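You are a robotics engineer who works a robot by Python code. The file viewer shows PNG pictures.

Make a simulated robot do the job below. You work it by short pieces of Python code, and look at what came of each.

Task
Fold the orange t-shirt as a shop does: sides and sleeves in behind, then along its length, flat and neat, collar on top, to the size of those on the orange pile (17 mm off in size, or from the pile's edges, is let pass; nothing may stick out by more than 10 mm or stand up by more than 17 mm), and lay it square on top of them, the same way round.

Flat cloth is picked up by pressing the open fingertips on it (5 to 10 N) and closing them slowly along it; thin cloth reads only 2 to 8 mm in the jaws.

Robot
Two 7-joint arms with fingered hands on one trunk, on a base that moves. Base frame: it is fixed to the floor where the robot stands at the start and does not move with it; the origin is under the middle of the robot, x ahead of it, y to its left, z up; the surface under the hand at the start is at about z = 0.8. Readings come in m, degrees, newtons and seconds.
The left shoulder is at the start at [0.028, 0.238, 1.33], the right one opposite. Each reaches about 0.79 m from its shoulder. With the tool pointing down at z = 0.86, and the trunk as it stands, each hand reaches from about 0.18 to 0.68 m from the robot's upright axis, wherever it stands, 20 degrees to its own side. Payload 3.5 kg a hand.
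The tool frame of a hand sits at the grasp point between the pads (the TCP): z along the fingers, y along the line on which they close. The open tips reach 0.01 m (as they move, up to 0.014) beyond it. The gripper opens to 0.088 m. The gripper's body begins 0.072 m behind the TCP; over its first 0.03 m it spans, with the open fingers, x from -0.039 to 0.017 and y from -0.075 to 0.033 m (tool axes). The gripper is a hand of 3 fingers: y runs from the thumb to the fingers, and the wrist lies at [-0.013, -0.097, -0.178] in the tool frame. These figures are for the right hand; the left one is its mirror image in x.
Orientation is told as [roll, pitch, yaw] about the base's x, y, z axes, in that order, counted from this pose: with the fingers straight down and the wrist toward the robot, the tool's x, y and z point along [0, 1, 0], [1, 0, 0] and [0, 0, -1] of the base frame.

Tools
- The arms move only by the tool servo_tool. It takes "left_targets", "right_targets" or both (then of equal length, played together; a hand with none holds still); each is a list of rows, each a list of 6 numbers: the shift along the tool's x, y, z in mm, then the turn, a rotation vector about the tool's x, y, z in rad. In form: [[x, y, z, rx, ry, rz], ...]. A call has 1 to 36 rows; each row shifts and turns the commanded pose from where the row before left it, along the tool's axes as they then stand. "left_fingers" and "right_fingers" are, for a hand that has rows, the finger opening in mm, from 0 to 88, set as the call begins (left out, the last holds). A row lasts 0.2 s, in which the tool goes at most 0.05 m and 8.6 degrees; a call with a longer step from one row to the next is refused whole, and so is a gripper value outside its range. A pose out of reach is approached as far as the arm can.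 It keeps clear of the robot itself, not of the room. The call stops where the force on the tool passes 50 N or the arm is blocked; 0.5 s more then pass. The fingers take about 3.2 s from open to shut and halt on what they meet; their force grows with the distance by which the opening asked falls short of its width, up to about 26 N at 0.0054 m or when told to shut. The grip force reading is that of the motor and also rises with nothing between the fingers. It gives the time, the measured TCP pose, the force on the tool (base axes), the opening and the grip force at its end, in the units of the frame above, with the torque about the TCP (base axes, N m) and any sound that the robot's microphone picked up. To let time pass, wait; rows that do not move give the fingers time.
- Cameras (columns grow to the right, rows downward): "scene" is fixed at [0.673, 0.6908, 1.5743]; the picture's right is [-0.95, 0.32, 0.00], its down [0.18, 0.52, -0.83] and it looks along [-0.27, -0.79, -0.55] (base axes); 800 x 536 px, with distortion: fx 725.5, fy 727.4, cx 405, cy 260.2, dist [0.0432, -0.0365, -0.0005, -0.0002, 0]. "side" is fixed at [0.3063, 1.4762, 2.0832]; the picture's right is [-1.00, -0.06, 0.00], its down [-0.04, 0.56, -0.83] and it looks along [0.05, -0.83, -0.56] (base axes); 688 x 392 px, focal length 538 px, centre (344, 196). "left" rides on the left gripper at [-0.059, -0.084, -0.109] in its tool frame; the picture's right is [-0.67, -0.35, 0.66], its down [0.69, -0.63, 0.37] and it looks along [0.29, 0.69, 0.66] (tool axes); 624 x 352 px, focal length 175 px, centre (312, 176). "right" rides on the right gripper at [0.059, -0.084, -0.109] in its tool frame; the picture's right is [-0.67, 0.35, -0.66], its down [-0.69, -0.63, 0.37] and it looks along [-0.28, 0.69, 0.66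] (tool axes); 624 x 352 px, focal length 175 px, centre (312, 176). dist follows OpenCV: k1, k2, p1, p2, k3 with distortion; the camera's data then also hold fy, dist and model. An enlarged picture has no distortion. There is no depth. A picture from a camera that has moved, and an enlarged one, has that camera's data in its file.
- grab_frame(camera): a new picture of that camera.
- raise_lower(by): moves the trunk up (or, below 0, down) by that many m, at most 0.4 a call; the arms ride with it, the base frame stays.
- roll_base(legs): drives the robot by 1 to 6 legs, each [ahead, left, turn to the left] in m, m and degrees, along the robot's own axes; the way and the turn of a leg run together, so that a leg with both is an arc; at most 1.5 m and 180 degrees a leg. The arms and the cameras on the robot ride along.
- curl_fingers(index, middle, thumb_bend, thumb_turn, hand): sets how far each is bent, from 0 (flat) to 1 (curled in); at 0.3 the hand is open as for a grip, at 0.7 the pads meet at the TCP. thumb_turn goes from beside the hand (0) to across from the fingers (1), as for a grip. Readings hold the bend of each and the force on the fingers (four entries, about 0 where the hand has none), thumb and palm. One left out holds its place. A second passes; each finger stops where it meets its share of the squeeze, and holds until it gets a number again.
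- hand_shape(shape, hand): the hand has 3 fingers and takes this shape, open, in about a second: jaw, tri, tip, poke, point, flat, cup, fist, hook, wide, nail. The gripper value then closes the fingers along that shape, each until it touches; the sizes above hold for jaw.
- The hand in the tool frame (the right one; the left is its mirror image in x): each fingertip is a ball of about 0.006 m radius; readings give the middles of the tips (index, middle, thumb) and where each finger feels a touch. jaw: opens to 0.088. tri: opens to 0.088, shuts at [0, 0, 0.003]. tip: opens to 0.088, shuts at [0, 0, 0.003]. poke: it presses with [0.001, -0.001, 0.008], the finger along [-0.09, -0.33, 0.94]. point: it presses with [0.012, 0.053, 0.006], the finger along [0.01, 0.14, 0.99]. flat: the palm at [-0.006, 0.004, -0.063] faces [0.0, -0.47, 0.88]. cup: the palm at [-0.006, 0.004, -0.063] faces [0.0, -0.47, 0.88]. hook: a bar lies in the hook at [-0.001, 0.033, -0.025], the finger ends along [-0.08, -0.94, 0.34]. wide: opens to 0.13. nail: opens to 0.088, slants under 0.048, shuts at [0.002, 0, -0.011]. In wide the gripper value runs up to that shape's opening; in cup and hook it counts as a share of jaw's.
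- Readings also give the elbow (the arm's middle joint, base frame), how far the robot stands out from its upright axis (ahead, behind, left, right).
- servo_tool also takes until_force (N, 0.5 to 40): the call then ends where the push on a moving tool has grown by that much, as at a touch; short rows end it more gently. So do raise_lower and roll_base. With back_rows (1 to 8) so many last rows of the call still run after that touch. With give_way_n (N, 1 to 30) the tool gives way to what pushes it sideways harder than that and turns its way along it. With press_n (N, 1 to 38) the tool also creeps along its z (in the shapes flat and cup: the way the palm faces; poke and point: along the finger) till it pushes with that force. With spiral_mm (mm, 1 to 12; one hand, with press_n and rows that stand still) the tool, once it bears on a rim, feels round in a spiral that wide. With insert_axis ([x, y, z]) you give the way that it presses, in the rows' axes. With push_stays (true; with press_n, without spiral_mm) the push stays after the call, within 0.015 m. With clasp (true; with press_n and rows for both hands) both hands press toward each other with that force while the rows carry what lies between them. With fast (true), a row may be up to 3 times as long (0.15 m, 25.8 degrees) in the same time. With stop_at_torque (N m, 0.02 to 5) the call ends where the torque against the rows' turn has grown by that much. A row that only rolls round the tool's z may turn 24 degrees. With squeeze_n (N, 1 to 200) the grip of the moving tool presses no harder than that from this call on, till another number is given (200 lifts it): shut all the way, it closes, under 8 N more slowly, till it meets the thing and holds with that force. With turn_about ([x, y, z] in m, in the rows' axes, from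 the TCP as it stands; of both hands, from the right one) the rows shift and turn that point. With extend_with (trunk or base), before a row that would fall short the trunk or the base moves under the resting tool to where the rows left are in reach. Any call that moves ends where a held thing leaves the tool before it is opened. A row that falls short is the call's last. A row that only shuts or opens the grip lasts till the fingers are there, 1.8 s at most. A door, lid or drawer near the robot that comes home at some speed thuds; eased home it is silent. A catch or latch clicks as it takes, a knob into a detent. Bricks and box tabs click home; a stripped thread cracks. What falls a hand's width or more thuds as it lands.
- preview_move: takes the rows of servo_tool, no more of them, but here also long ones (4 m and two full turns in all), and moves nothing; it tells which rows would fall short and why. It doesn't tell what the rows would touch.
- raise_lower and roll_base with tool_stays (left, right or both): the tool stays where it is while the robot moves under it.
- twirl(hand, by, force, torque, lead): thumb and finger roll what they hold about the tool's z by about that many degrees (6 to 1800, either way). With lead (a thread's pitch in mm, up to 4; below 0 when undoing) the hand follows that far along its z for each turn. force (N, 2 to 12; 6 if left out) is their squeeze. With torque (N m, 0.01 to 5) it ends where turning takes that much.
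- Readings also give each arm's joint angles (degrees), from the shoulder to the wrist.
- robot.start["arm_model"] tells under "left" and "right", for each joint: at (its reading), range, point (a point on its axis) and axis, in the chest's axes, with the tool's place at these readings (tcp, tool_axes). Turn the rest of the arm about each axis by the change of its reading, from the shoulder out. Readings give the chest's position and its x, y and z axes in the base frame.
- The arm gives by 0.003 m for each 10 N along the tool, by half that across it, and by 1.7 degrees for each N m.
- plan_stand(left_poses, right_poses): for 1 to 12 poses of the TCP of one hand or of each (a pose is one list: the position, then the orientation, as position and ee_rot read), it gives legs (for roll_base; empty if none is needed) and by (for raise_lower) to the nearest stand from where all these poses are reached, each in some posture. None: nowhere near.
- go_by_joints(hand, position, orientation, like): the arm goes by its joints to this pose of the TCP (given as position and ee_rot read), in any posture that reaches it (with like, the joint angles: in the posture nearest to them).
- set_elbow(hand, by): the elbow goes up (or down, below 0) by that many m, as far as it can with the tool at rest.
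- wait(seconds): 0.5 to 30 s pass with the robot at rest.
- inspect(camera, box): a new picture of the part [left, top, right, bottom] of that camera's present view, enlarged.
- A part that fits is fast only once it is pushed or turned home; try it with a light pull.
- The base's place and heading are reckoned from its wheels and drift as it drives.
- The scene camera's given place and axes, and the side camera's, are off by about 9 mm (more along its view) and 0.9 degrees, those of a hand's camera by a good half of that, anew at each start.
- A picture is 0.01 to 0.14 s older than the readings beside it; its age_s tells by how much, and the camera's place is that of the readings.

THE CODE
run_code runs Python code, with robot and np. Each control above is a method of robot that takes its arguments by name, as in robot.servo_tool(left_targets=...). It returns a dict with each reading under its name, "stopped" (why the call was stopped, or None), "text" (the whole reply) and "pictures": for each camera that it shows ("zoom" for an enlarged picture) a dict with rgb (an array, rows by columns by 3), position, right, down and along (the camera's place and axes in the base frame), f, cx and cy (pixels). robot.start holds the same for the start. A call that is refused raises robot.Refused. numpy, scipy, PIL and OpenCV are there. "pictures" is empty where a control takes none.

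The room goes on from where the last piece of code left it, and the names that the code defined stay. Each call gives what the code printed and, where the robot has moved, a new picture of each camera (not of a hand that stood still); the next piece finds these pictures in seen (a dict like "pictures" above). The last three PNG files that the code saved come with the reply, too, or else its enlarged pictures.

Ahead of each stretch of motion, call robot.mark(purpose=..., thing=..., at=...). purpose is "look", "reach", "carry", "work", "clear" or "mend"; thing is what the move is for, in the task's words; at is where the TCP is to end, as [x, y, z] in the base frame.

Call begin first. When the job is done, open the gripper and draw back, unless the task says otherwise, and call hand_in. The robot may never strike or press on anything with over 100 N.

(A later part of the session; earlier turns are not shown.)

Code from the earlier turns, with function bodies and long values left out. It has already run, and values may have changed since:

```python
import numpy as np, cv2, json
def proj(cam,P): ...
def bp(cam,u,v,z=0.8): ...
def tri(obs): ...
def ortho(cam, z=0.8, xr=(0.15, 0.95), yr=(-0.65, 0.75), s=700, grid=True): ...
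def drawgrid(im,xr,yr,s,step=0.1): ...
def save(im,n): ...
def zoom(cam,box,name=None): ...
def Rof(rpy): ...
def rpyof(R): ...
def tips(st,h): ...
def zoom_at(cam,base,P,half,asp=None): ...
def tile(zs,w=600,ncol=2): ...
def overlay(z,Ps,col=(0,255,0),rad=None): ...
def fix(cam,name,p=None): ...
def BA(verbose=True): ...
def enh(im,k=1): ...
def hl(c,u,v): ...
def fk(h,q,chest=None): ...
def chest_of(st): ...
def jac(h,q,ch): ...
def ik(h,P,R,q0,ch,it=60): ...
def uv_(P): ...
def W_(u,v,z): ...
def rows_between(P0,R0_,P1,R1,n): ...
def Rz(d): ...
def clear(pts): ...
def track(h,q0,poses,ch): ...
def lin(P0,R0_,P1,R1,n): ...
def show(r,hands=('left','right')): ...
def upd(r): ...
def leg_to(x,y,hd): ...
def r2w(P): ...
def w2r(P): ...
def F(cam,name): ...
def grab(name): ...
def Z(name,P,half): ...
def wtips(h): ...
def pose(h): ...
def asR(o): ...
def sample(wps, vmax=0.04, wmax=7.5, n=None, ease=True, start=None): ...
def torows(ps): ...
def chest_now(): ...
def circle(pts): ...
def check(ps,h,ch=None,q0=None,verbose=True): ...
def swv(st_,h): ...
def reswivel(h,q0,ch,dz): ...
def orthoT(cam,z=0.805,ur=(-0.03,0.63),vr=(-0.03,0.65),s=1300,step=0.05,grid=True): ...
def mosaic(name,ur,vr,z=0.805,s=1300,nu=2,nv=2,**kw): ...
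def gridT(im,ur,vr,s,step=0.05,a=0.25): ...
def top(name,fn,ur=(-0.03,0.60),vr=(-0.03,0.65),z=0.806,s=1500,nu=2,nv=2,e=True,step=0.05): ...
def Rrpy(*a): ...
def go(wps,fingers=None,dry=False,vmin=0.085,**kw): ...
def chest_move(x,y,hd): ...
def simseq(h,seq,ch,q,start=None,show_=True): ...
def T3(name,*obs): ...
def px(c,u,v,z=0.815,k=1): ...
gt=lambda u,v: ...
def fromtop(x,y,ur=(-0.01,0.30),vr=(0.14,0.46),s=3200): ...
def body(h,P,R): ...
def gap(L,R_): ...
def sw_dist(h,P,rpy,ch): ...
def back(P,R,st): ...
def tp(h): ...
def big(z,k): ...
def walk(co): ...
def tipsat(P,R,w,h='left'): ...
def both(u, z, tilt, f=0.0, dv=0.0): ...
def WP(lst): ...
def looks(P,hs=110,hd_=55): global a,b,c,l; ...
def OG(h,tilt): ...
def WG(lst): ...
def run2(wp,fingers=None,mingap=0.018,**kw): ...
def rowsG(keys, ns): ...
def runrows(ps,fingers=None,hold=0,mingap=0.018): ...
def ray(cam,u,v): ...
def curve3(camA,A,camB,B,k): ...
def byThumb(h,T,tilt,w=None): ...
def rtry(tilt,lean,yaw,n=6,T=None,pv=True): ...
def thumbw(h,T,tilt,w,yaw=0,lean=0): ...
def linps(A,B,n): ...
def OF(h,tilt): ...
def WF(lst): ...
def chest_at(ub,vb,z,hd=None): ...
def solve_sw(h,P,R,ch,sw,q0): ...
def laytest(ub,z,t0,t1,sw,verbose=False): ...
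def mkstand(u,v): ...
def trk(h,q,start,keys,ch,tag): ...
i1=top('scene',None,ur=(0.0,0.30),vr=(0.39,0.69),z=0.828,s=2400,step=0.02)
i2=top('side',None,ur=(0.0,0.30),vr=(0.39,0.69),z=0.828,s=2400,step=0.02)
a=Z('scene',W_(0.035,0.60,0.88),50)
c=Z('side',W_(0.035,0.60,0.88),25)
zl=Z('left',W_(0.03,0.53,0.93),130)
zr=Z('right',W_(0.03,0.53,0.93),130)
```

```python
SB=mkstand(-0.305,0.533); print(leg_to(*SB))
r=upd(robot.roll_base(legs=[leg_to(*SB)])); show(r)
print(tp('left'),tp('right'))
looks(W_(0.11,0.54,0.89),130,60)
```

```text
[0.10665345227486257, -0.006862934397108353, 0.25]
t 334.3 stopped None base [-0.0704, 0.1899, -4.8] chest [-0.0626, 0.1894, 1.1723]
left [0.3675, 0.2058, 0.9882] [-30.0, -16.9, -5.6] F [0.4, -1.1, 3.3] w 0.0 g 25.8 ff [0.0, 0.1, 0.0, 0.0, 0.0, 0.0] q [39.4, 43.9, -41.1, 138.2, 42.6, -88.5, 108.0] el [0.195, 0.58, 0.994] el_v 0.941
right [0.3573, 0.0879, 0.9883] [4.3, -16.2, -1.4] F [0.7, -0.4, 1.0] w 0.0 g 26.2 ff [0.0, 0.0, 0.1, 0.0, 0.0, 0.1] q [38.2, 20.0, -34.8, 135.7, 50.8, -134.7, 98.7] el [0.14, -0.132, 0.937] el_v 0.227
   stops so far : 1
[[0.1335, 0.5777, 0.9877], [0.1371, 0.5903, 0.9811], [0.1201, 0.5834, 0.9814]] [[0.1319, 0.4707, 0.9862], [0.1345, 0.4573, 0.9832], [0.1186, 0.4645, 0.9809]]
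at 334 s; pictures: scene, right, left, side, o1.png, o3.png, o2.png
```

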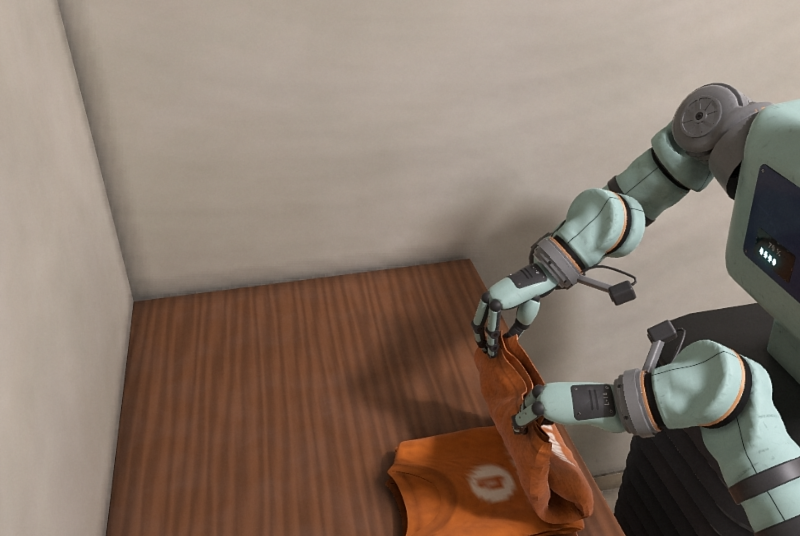

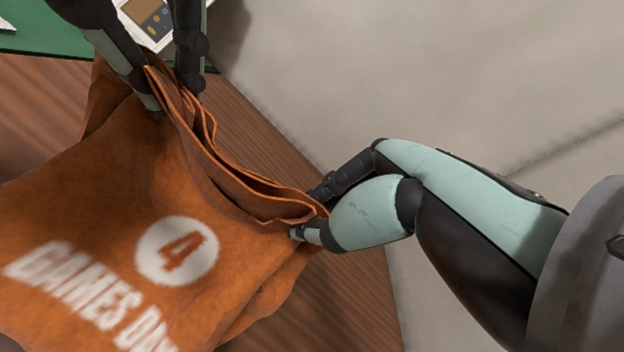

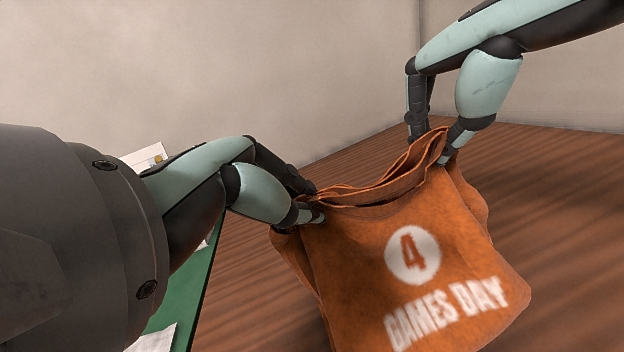

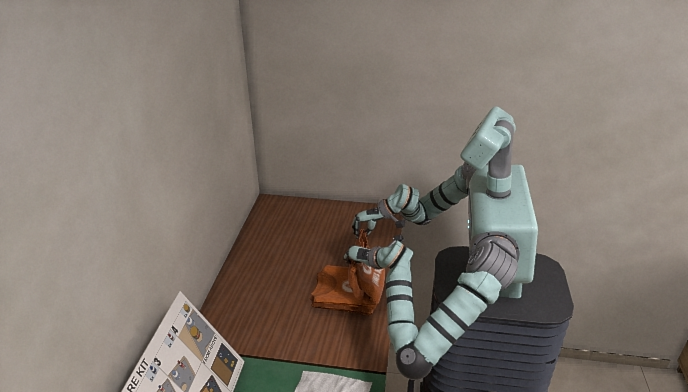

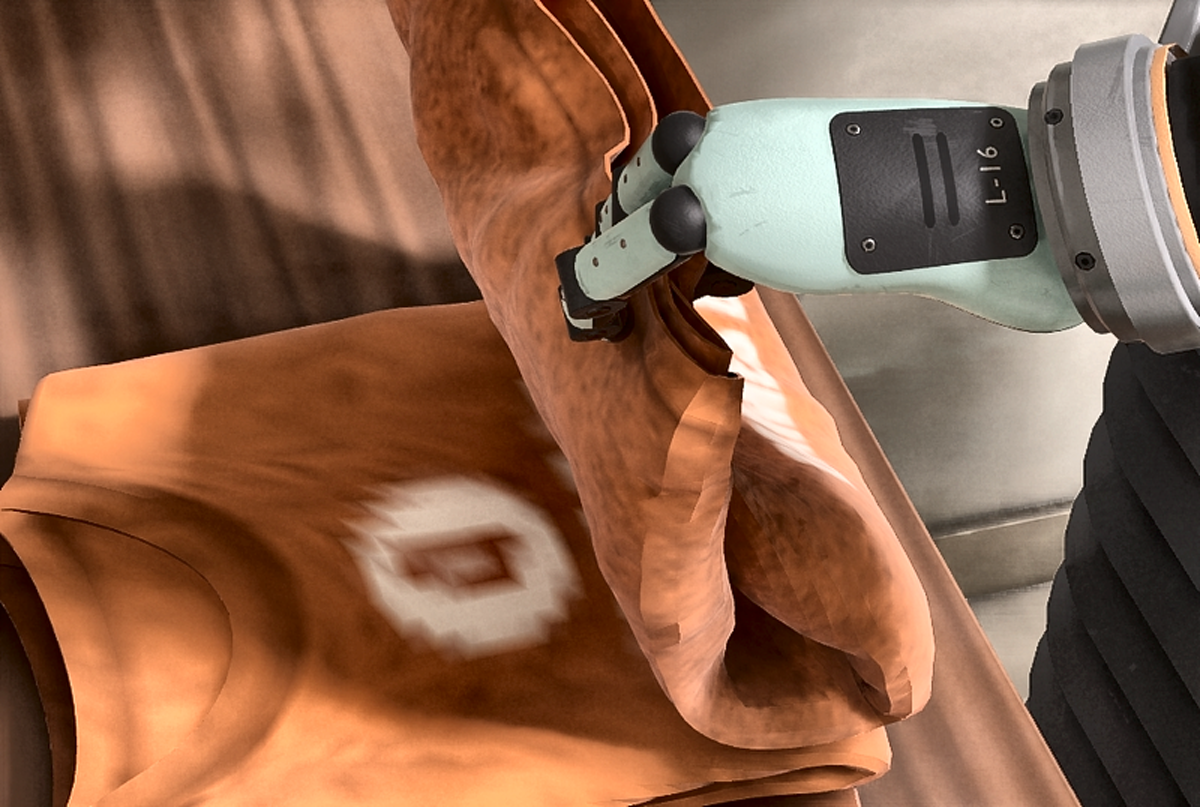

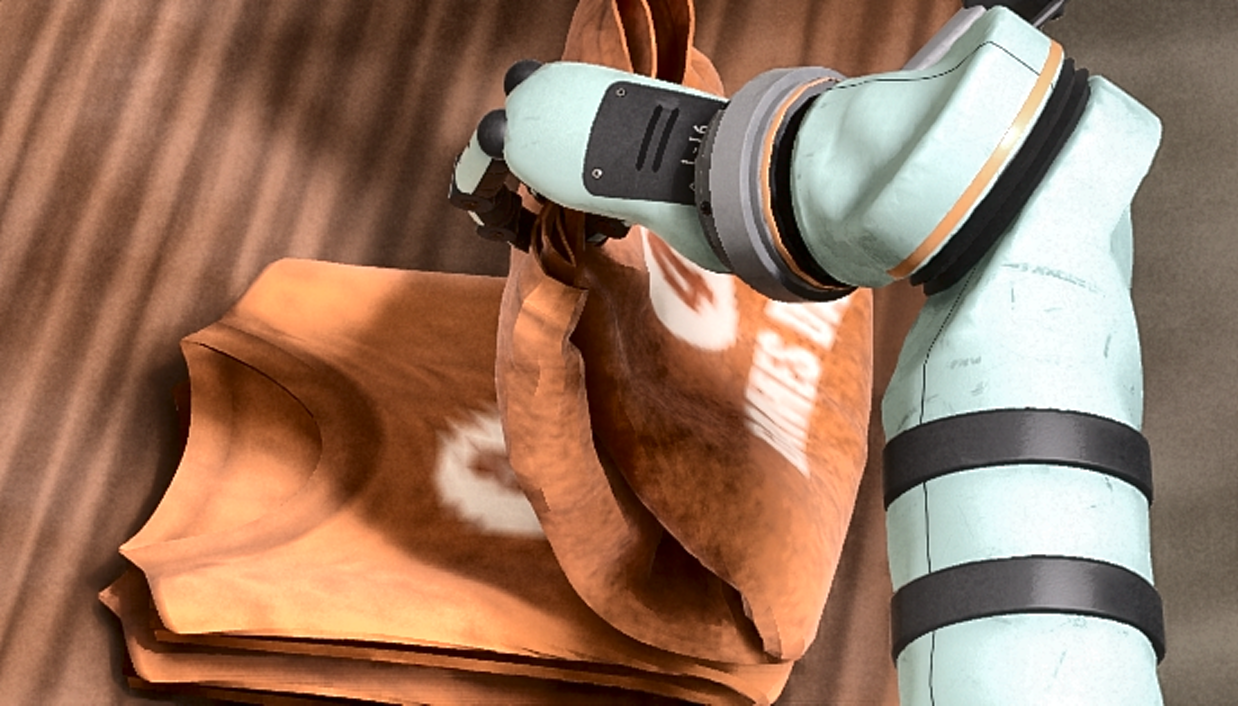

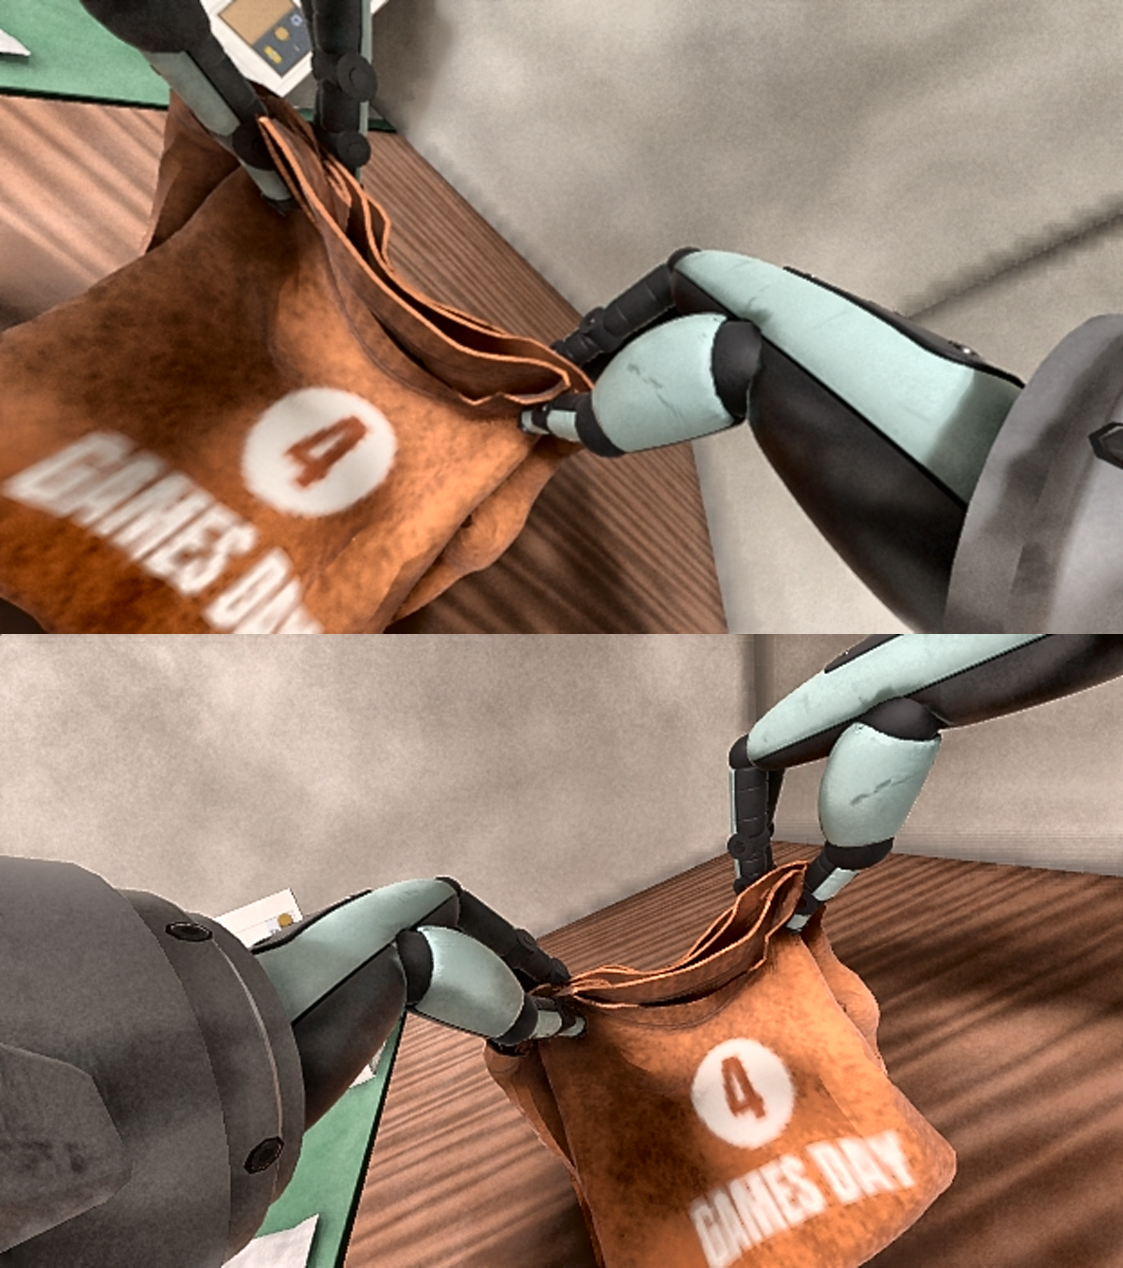

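```python
i1=top('left',None,ur=(-0.03,0.17),vr=(0.38,0.68),z=0.84,s=2400,step=0.02)
i2=top('right',None,ur=(-0.03,0.17),vr=(0.38,0.68),z=0.84,s=2400,step=0.02)
i3=top('scene',None,ur=(-0.03,0.17),vr=(0.38,0.68),z=0.84,s=2400,step=0.02)
i4=top('side',None,ur=(-0.03,0.17),vr=(0.38,0.68),z=0.84,s=2400,step=0.02)
save(np.vstack([np.hstack([i1,i2]),np.hstack([i3,i4])]),'o1.png')
i2=top('left',None,ur=(-0.06,0.66),vr=(-0.05,0.90),z=0.80,s=750,step=0.05)
i3=top('right',None,ur=(-0.06,0.66),vr=(-0.05,0.90),z=0.80,s=750,step=0.05)
save(np.hstack([i2,i3]),'o2.png')
T3('fold L',(a,892,716,1.5),(c,778,657,1.8))
```

```text
fold L [0.053 0.613] z 0.8392 [0. 0.]
at 334 s; pictures: o1.png, o2.png
```

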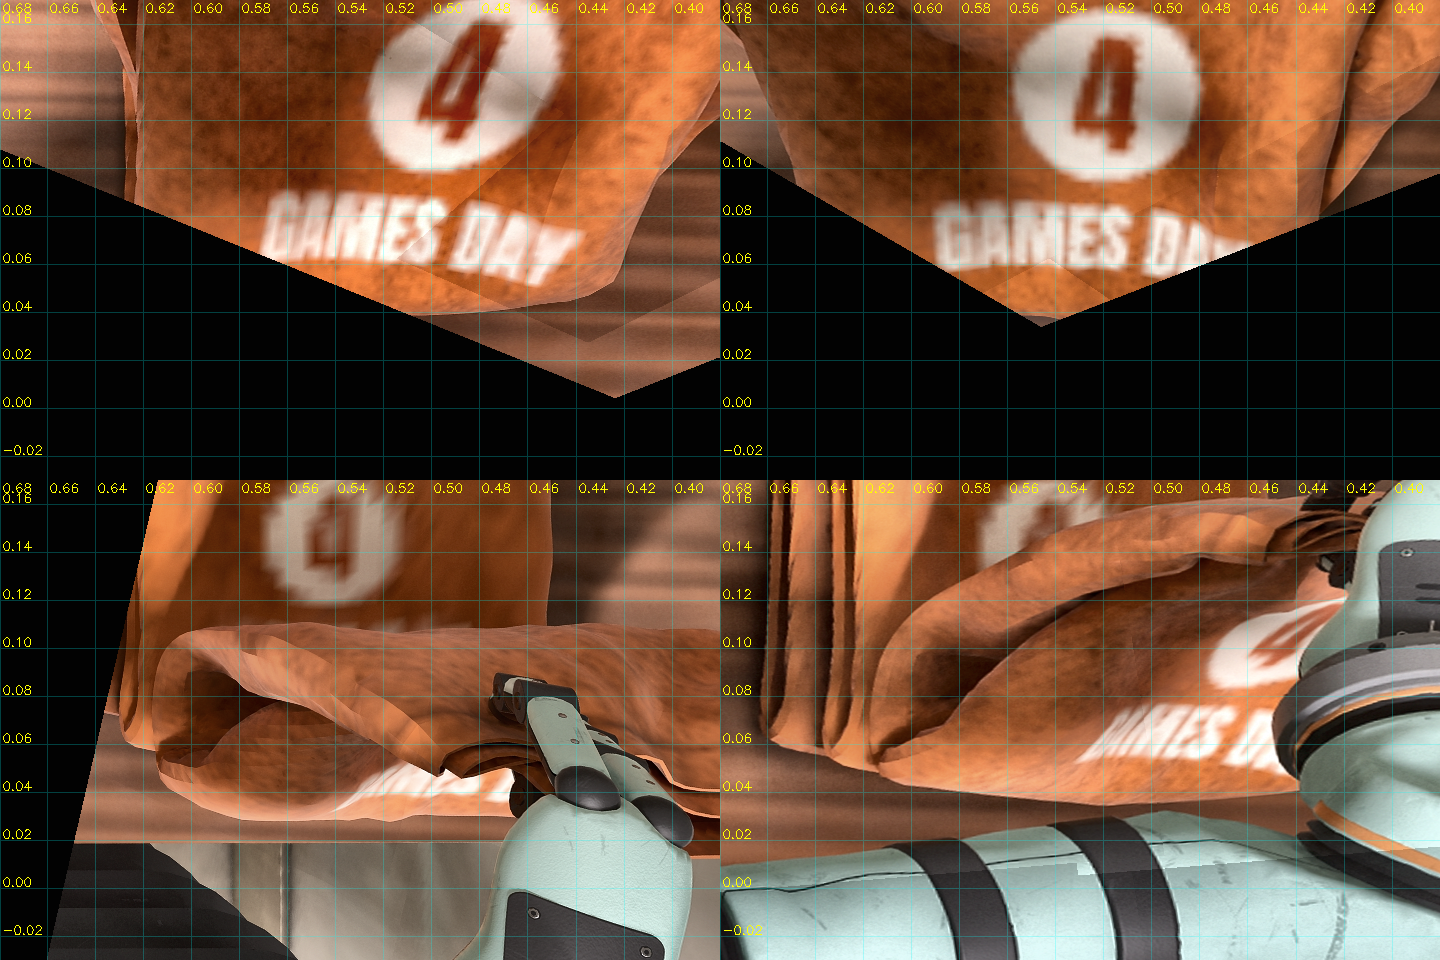

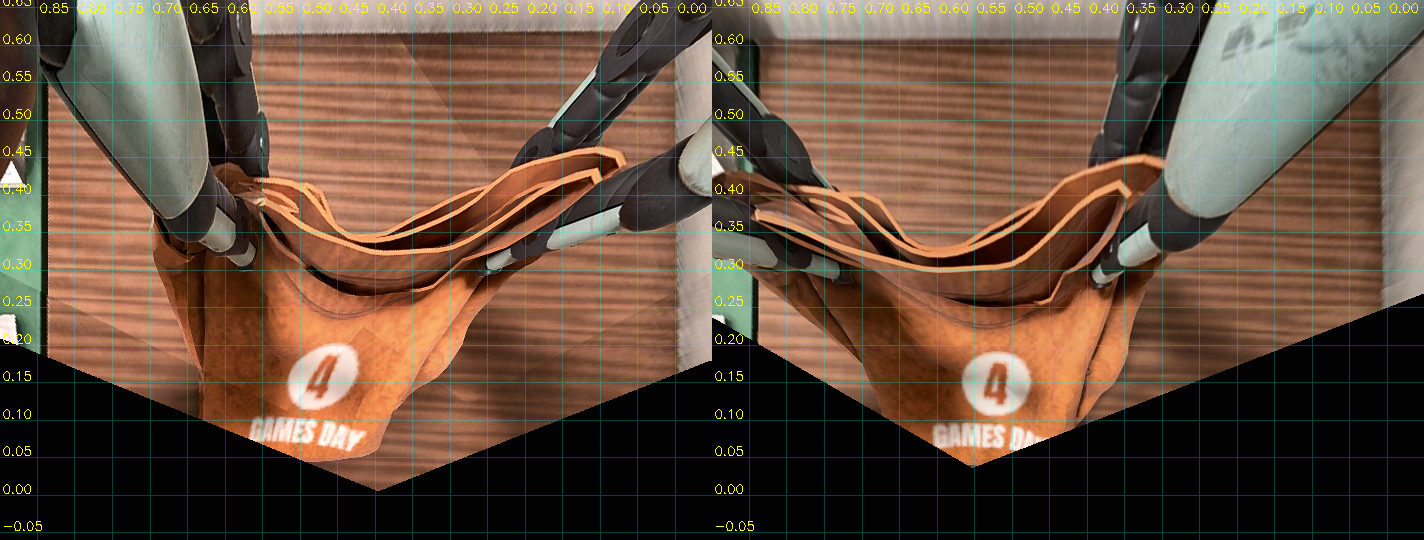

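```python
r=run2(WF([(0.152,0.534,0.967,7),(0.178,0.539,0.936,-4),(0.207,0.537,0.896,-16),(0.226,0.532,0.866,-25)]),vmax=0.016,wmax=4.5)
print(tp('left'),tp('right'))
looks(W_(0.15,0.54,0.86),130,60)
```

```text
right rows 12 maxerr 0.0000 end q [  52.   14.  -25.   80.   72. -121.   80.] elbow [ 0.203 -0.089  0.981] min elbow v 0.229 worst-case v 0.147 swivel end 32
left rows 12 maxerr 0.0000 end q [ 54.  36. -46.  87.  85. -79.  85.] elbow [0.256 0.525 1.023] min elbow v 0.891 worst-case v 0.477 swivel end -62
gap 0.031 every row is in reach
t 337.1 stopped None base [-0.0706, 0.19, -4.8] chest [-0.0618, 0.1894, 1.1724]
left [0.4632, 0.2046, 0.8659] [-30.6, 23.3, -6.0] F [0.5, 0.2, 4.3] w 0.0 g 26.4 ff [0.0, 0.1, 0.1, 0.1, 0.0, 0.1] q [53.6, 36.4, -45.2, 87.8, 84.7, -79.9, 85.6] el [0.25, 0.524, 1.022] el_v 0.89
right [0.4528, 0.0858, 0.8661] [6.3, 23.7, -1.6] F [-1.6, -0.3, 1.2] w 0.0 g 25.6 ff [0.0, 0.1, 0.1, 0.0, 0.0, 0.1] q [51.4, 12.9, -24.5, 81.0, 71.6, -123.2, 81.3] el [0.197, -0.088, 0.978] el_v 0.276
   left joints allow a turn about the tool's z of : [100.0, -100.0]
   right joints allow a turn about the tool's z of : [80.0, -90.0]
   stops so far : 1
[[0.2279, 0.5848, 0.8637], [0.2264, 0.5973, 0.8563], [0.213, 0.591, 0.8665]] [[0.2255, 0.4769, 0.8637], [0.2256, 0.4634, 0.8598], [0.212, 0.4707, 0.8682]]
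at 339 s; pictures: scene, right, left, side, o1.png, o3.png, o2.png
```

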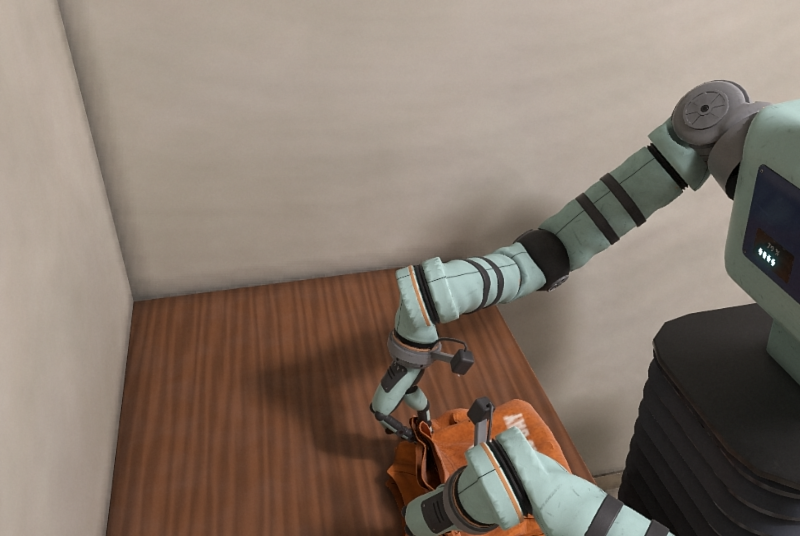

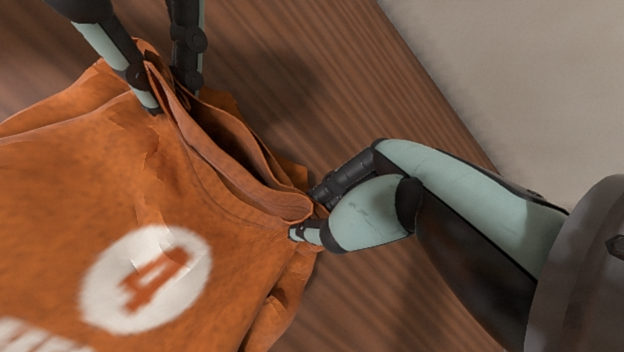

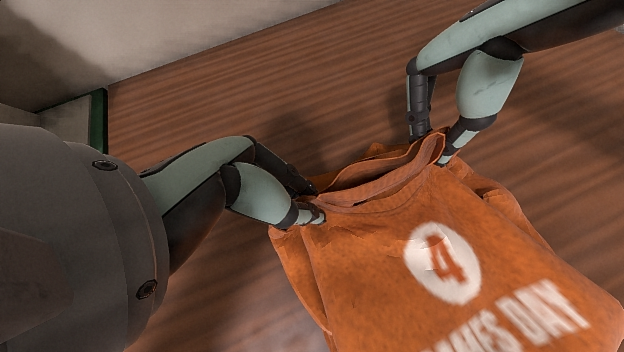

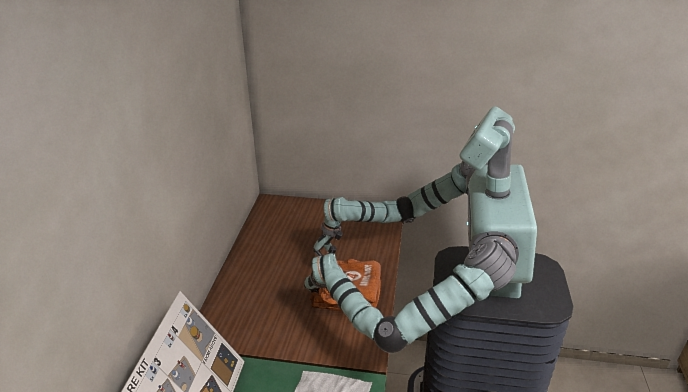

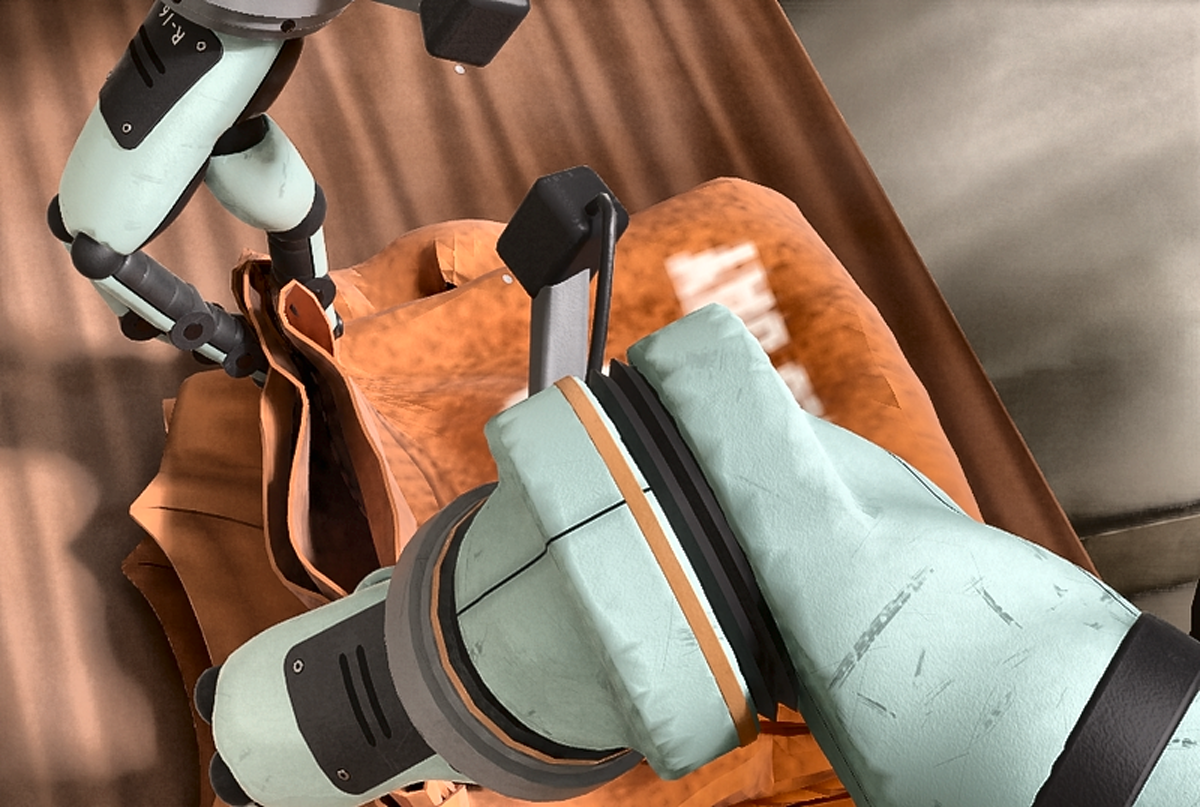

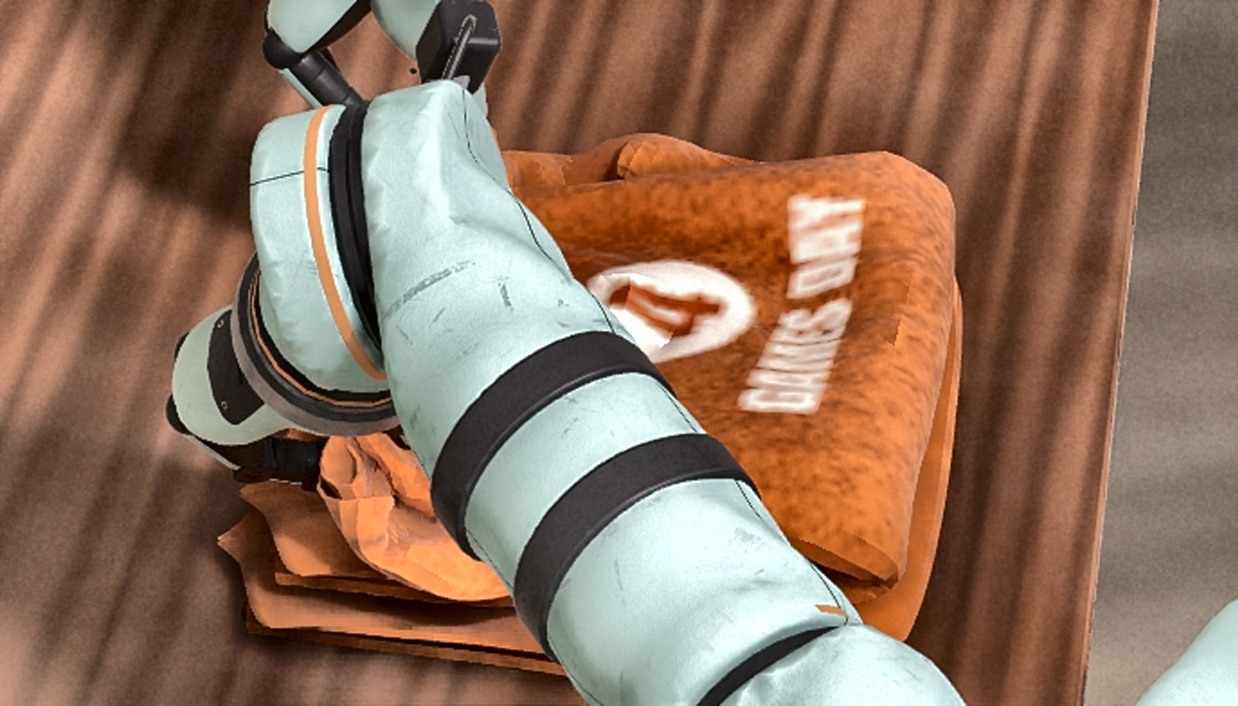

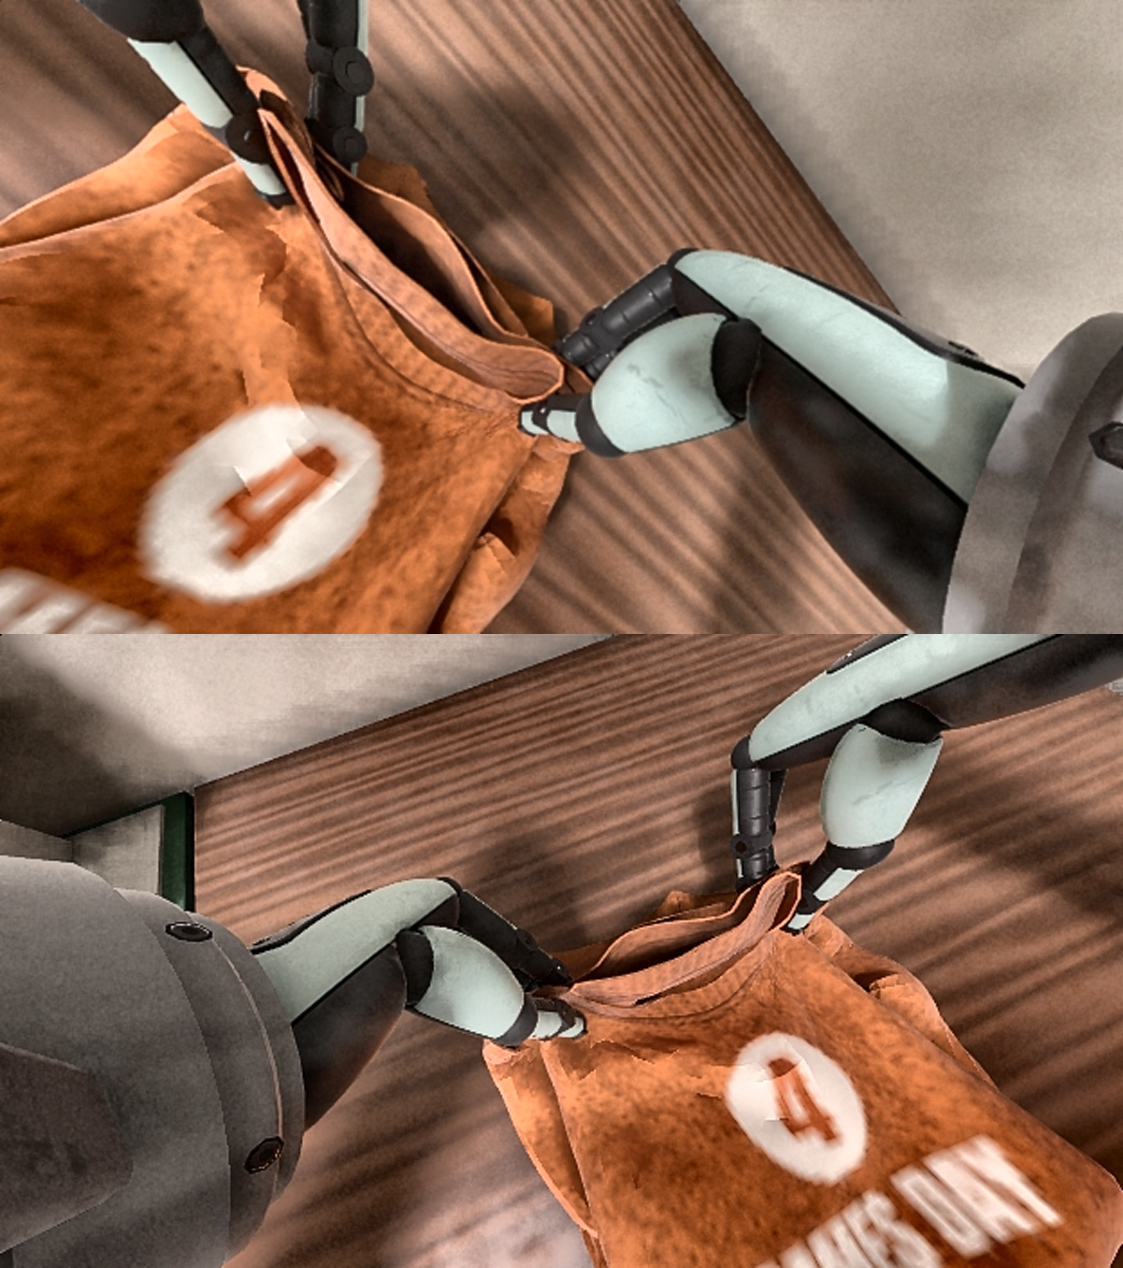

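```python
UR=(0.01,0.31); VR=(0.38,0.68)
def tops(z=0.85,fn='o1.png',ur=UR,vr=VR,s=2400):
    im=[top(n_,None,ur=ur,vr=vr,z=z,s=s,step=0.02) for n_ in ('left','right','scene','side')]
    save(np.vstack([np.hstack(im[:2]),np.hstack(im[2:])]),fn)
tops(0.85)
```

```text
at 344 s; pictures: o1.png
```

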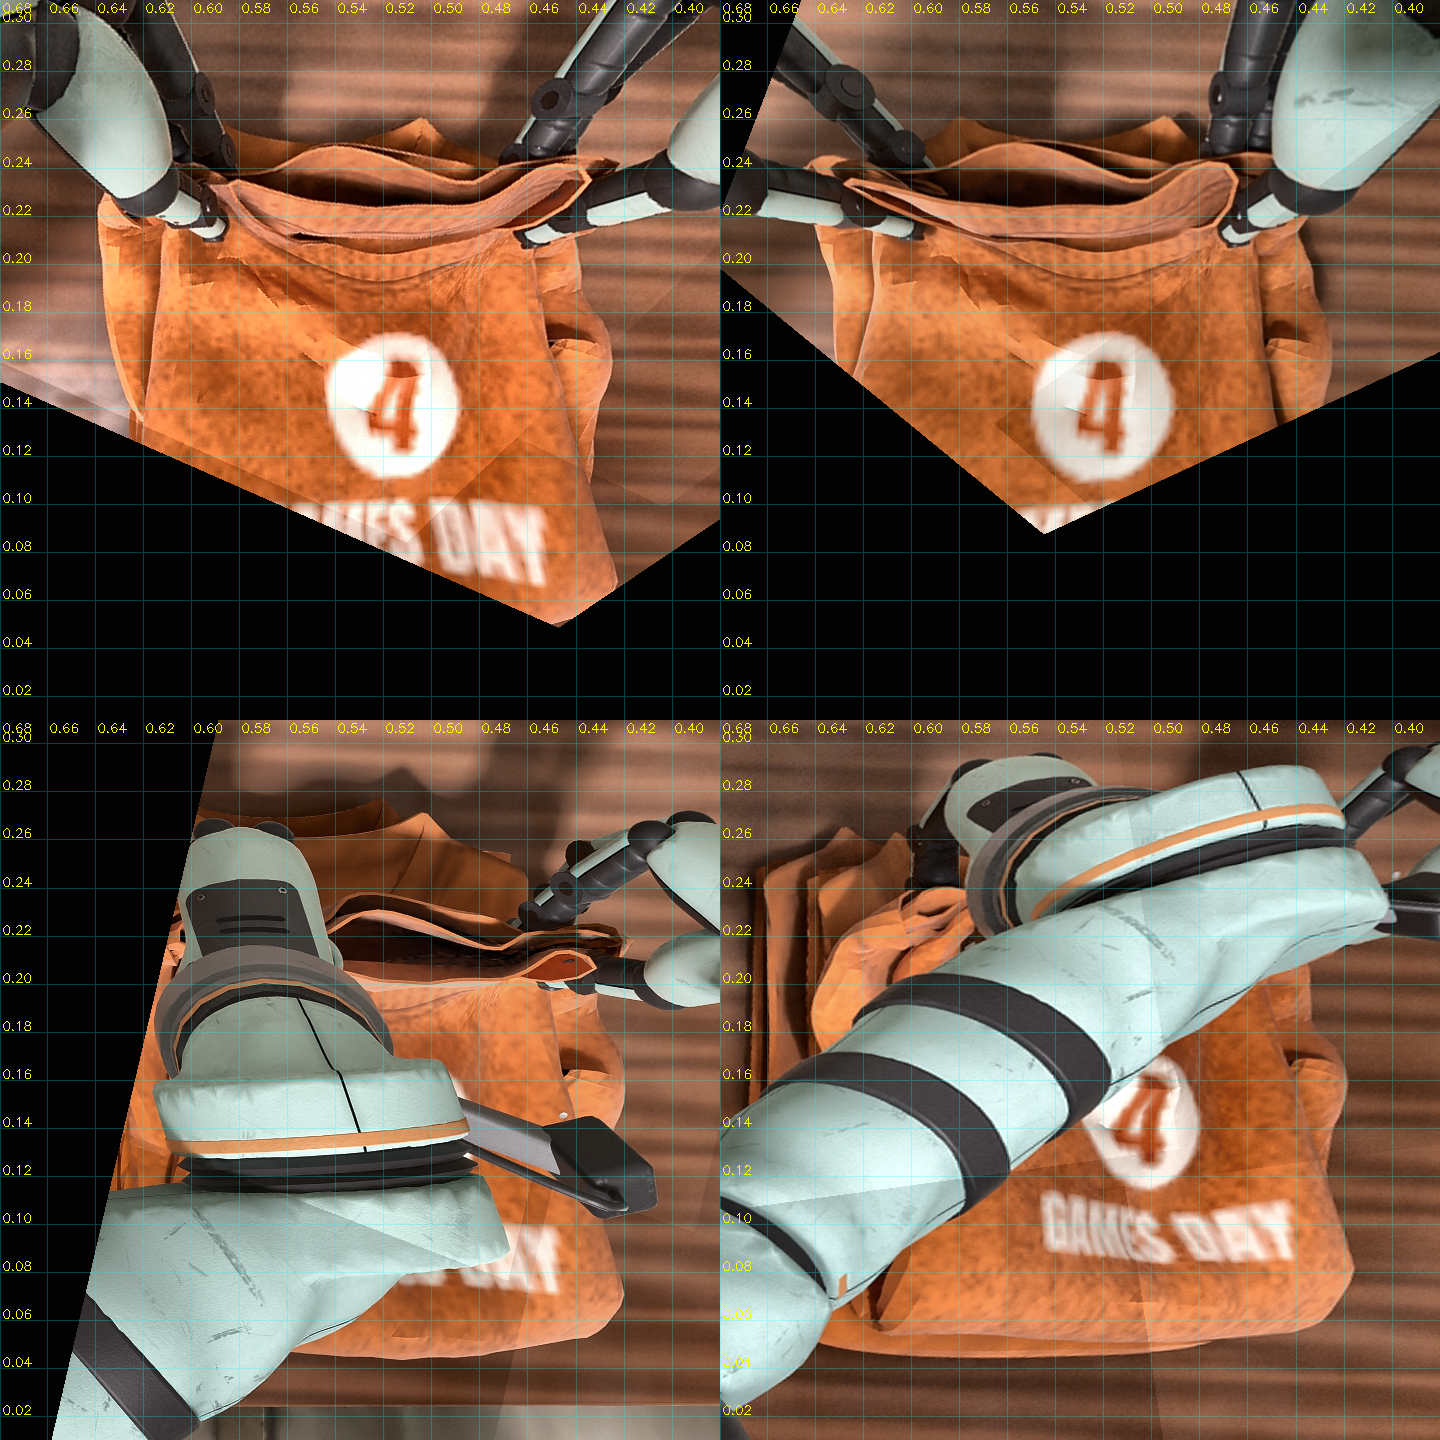

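```python
r=run2(WF([(0.229,0.532,0.854,-32)]),vmax=0.008,wmax=3.5)
robot.mark(purpose='clear',thing='orange t-shirt',at=[float(x) for x in W_(0.25,0.532,0.862)])
def rowsF(keys,ns):
    out={}
    for h in ('left','right'):
        ps=[pose(h)]
        for E,n_ in zip(WF(keys)[h],ns): ps+=linps(ps[-1],E,n_)[1:]
        out[h]=ps
    return out
r=runrows(rowsF([(0.233,0.532,0.857,-32),(0.243,0.532,0.861,-30)],[3,4]),{'left':36,'right':36},hold=1)
print(tp('left'),tp('right'))
looks(W_(0.2,0.53,0.86),110,55)
```

```text
right rows 5 maxerr 0.0001 end q [  55.   11.  -23.   70.   75. -123.   78.] elbow [ 0.214 -0.075  0.991] min elbow v 0.279 worst-case v 0.212 swivel end 30
left rows 5 maxerr 0.0001 end q [ 56.  33. -46.  79.  92. -83.  83.] elbow [0.264 0.508 1.025] min elbow v 0.875 worst-case v 0.554 swivel end -61
gap 0.031 every row is in reach
t 347.5 stopped None base [-0.0706, 0.1899, -4.8] chest [-0.0619, 0.1894, 1.1724]
left [0.4657, 0.2045, 0.8548] [-30.5, 30.2, -6.2] F [-0.7, 1.5, 7.2] w 0.0 g 26.4 ff [0.1, 0.1, 0.1, 0.0, 0.0, 0.0] q [56.2, 34.0, -46.0, 79.6, 92.2, -83.5, 83.3] el [0.259, 0.508, 1.027] el_v 0.875
right [0.456, 0.0864, 0.8542] [7.3, 30.5, -1.1] F [-1.2, -0.3, 1.7] w 0.0 g 26.0 ff [0.1, 0.0, 0.0, 0.1, 0.1, 0.0] q [54.6, 11.4, -23.2, 71.2, 75.4, -123.6, 78.9] el [0.209, -0.077, 0.99] el_v 0.288
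   left joints allow a turn about the tool's z of : [90.0, -80.0]
   right joints allow a turn about the tool's z of : [70.0, -80.0]
   stops so far : 1
gap 0.031 elbow v 0.291 every row is in reach
t 349.6 stopped None base [-0.0706, 0.1899, -4.8] chest [-0.0619, 0.1894, 1.1731]
left [0.481, 0.2034, 0.8602] [-30.6, 28.2, -5.8] F [-0.1, 1.6, 3.7] w 0.0377 g 0.1 ff [0.0, 0.0, 0.1, 0.0, 0.0, 0.0] q [57.2, 33.2, -45.4, 77.3, 90.9, -82.1, 81.3] el [0.263, 0.503, 1.031] el_v 0.87
right [0.4694, 0.0842, 0.8604] [6.5, 29.1, -1.5] F [-0.7, 0.1, 0.2] w 0.0364 g 0.0 ff [0.1, 0.0, 0.0, 0.0, 0.0, 0.0] q [57.0, 12.4, -24.8, 68.6, 74.7, -120.4, 77.2] el [0.217, -0.079, 1.002] el_v 0.286
   left joints allow a turn about the tool's z of : [80.0, -80.0]
   right joints allow a turn about the tool's z of : [60.0, -70.0]
   stops so far : 1
[[0.2649, 0.5858, 0.8486], [0.2617, 0.598, 0.8429], [0.2209, 0.5911, 0.8708]] [[0.2628, 0.4796, 0.846], [0.2624, 0.4647, 0.8446], [0.2194, 0.4716, 0.8697]]
at 350 s; pictures: scene, right, left, side, o1.png, o3.png, o2.png
```

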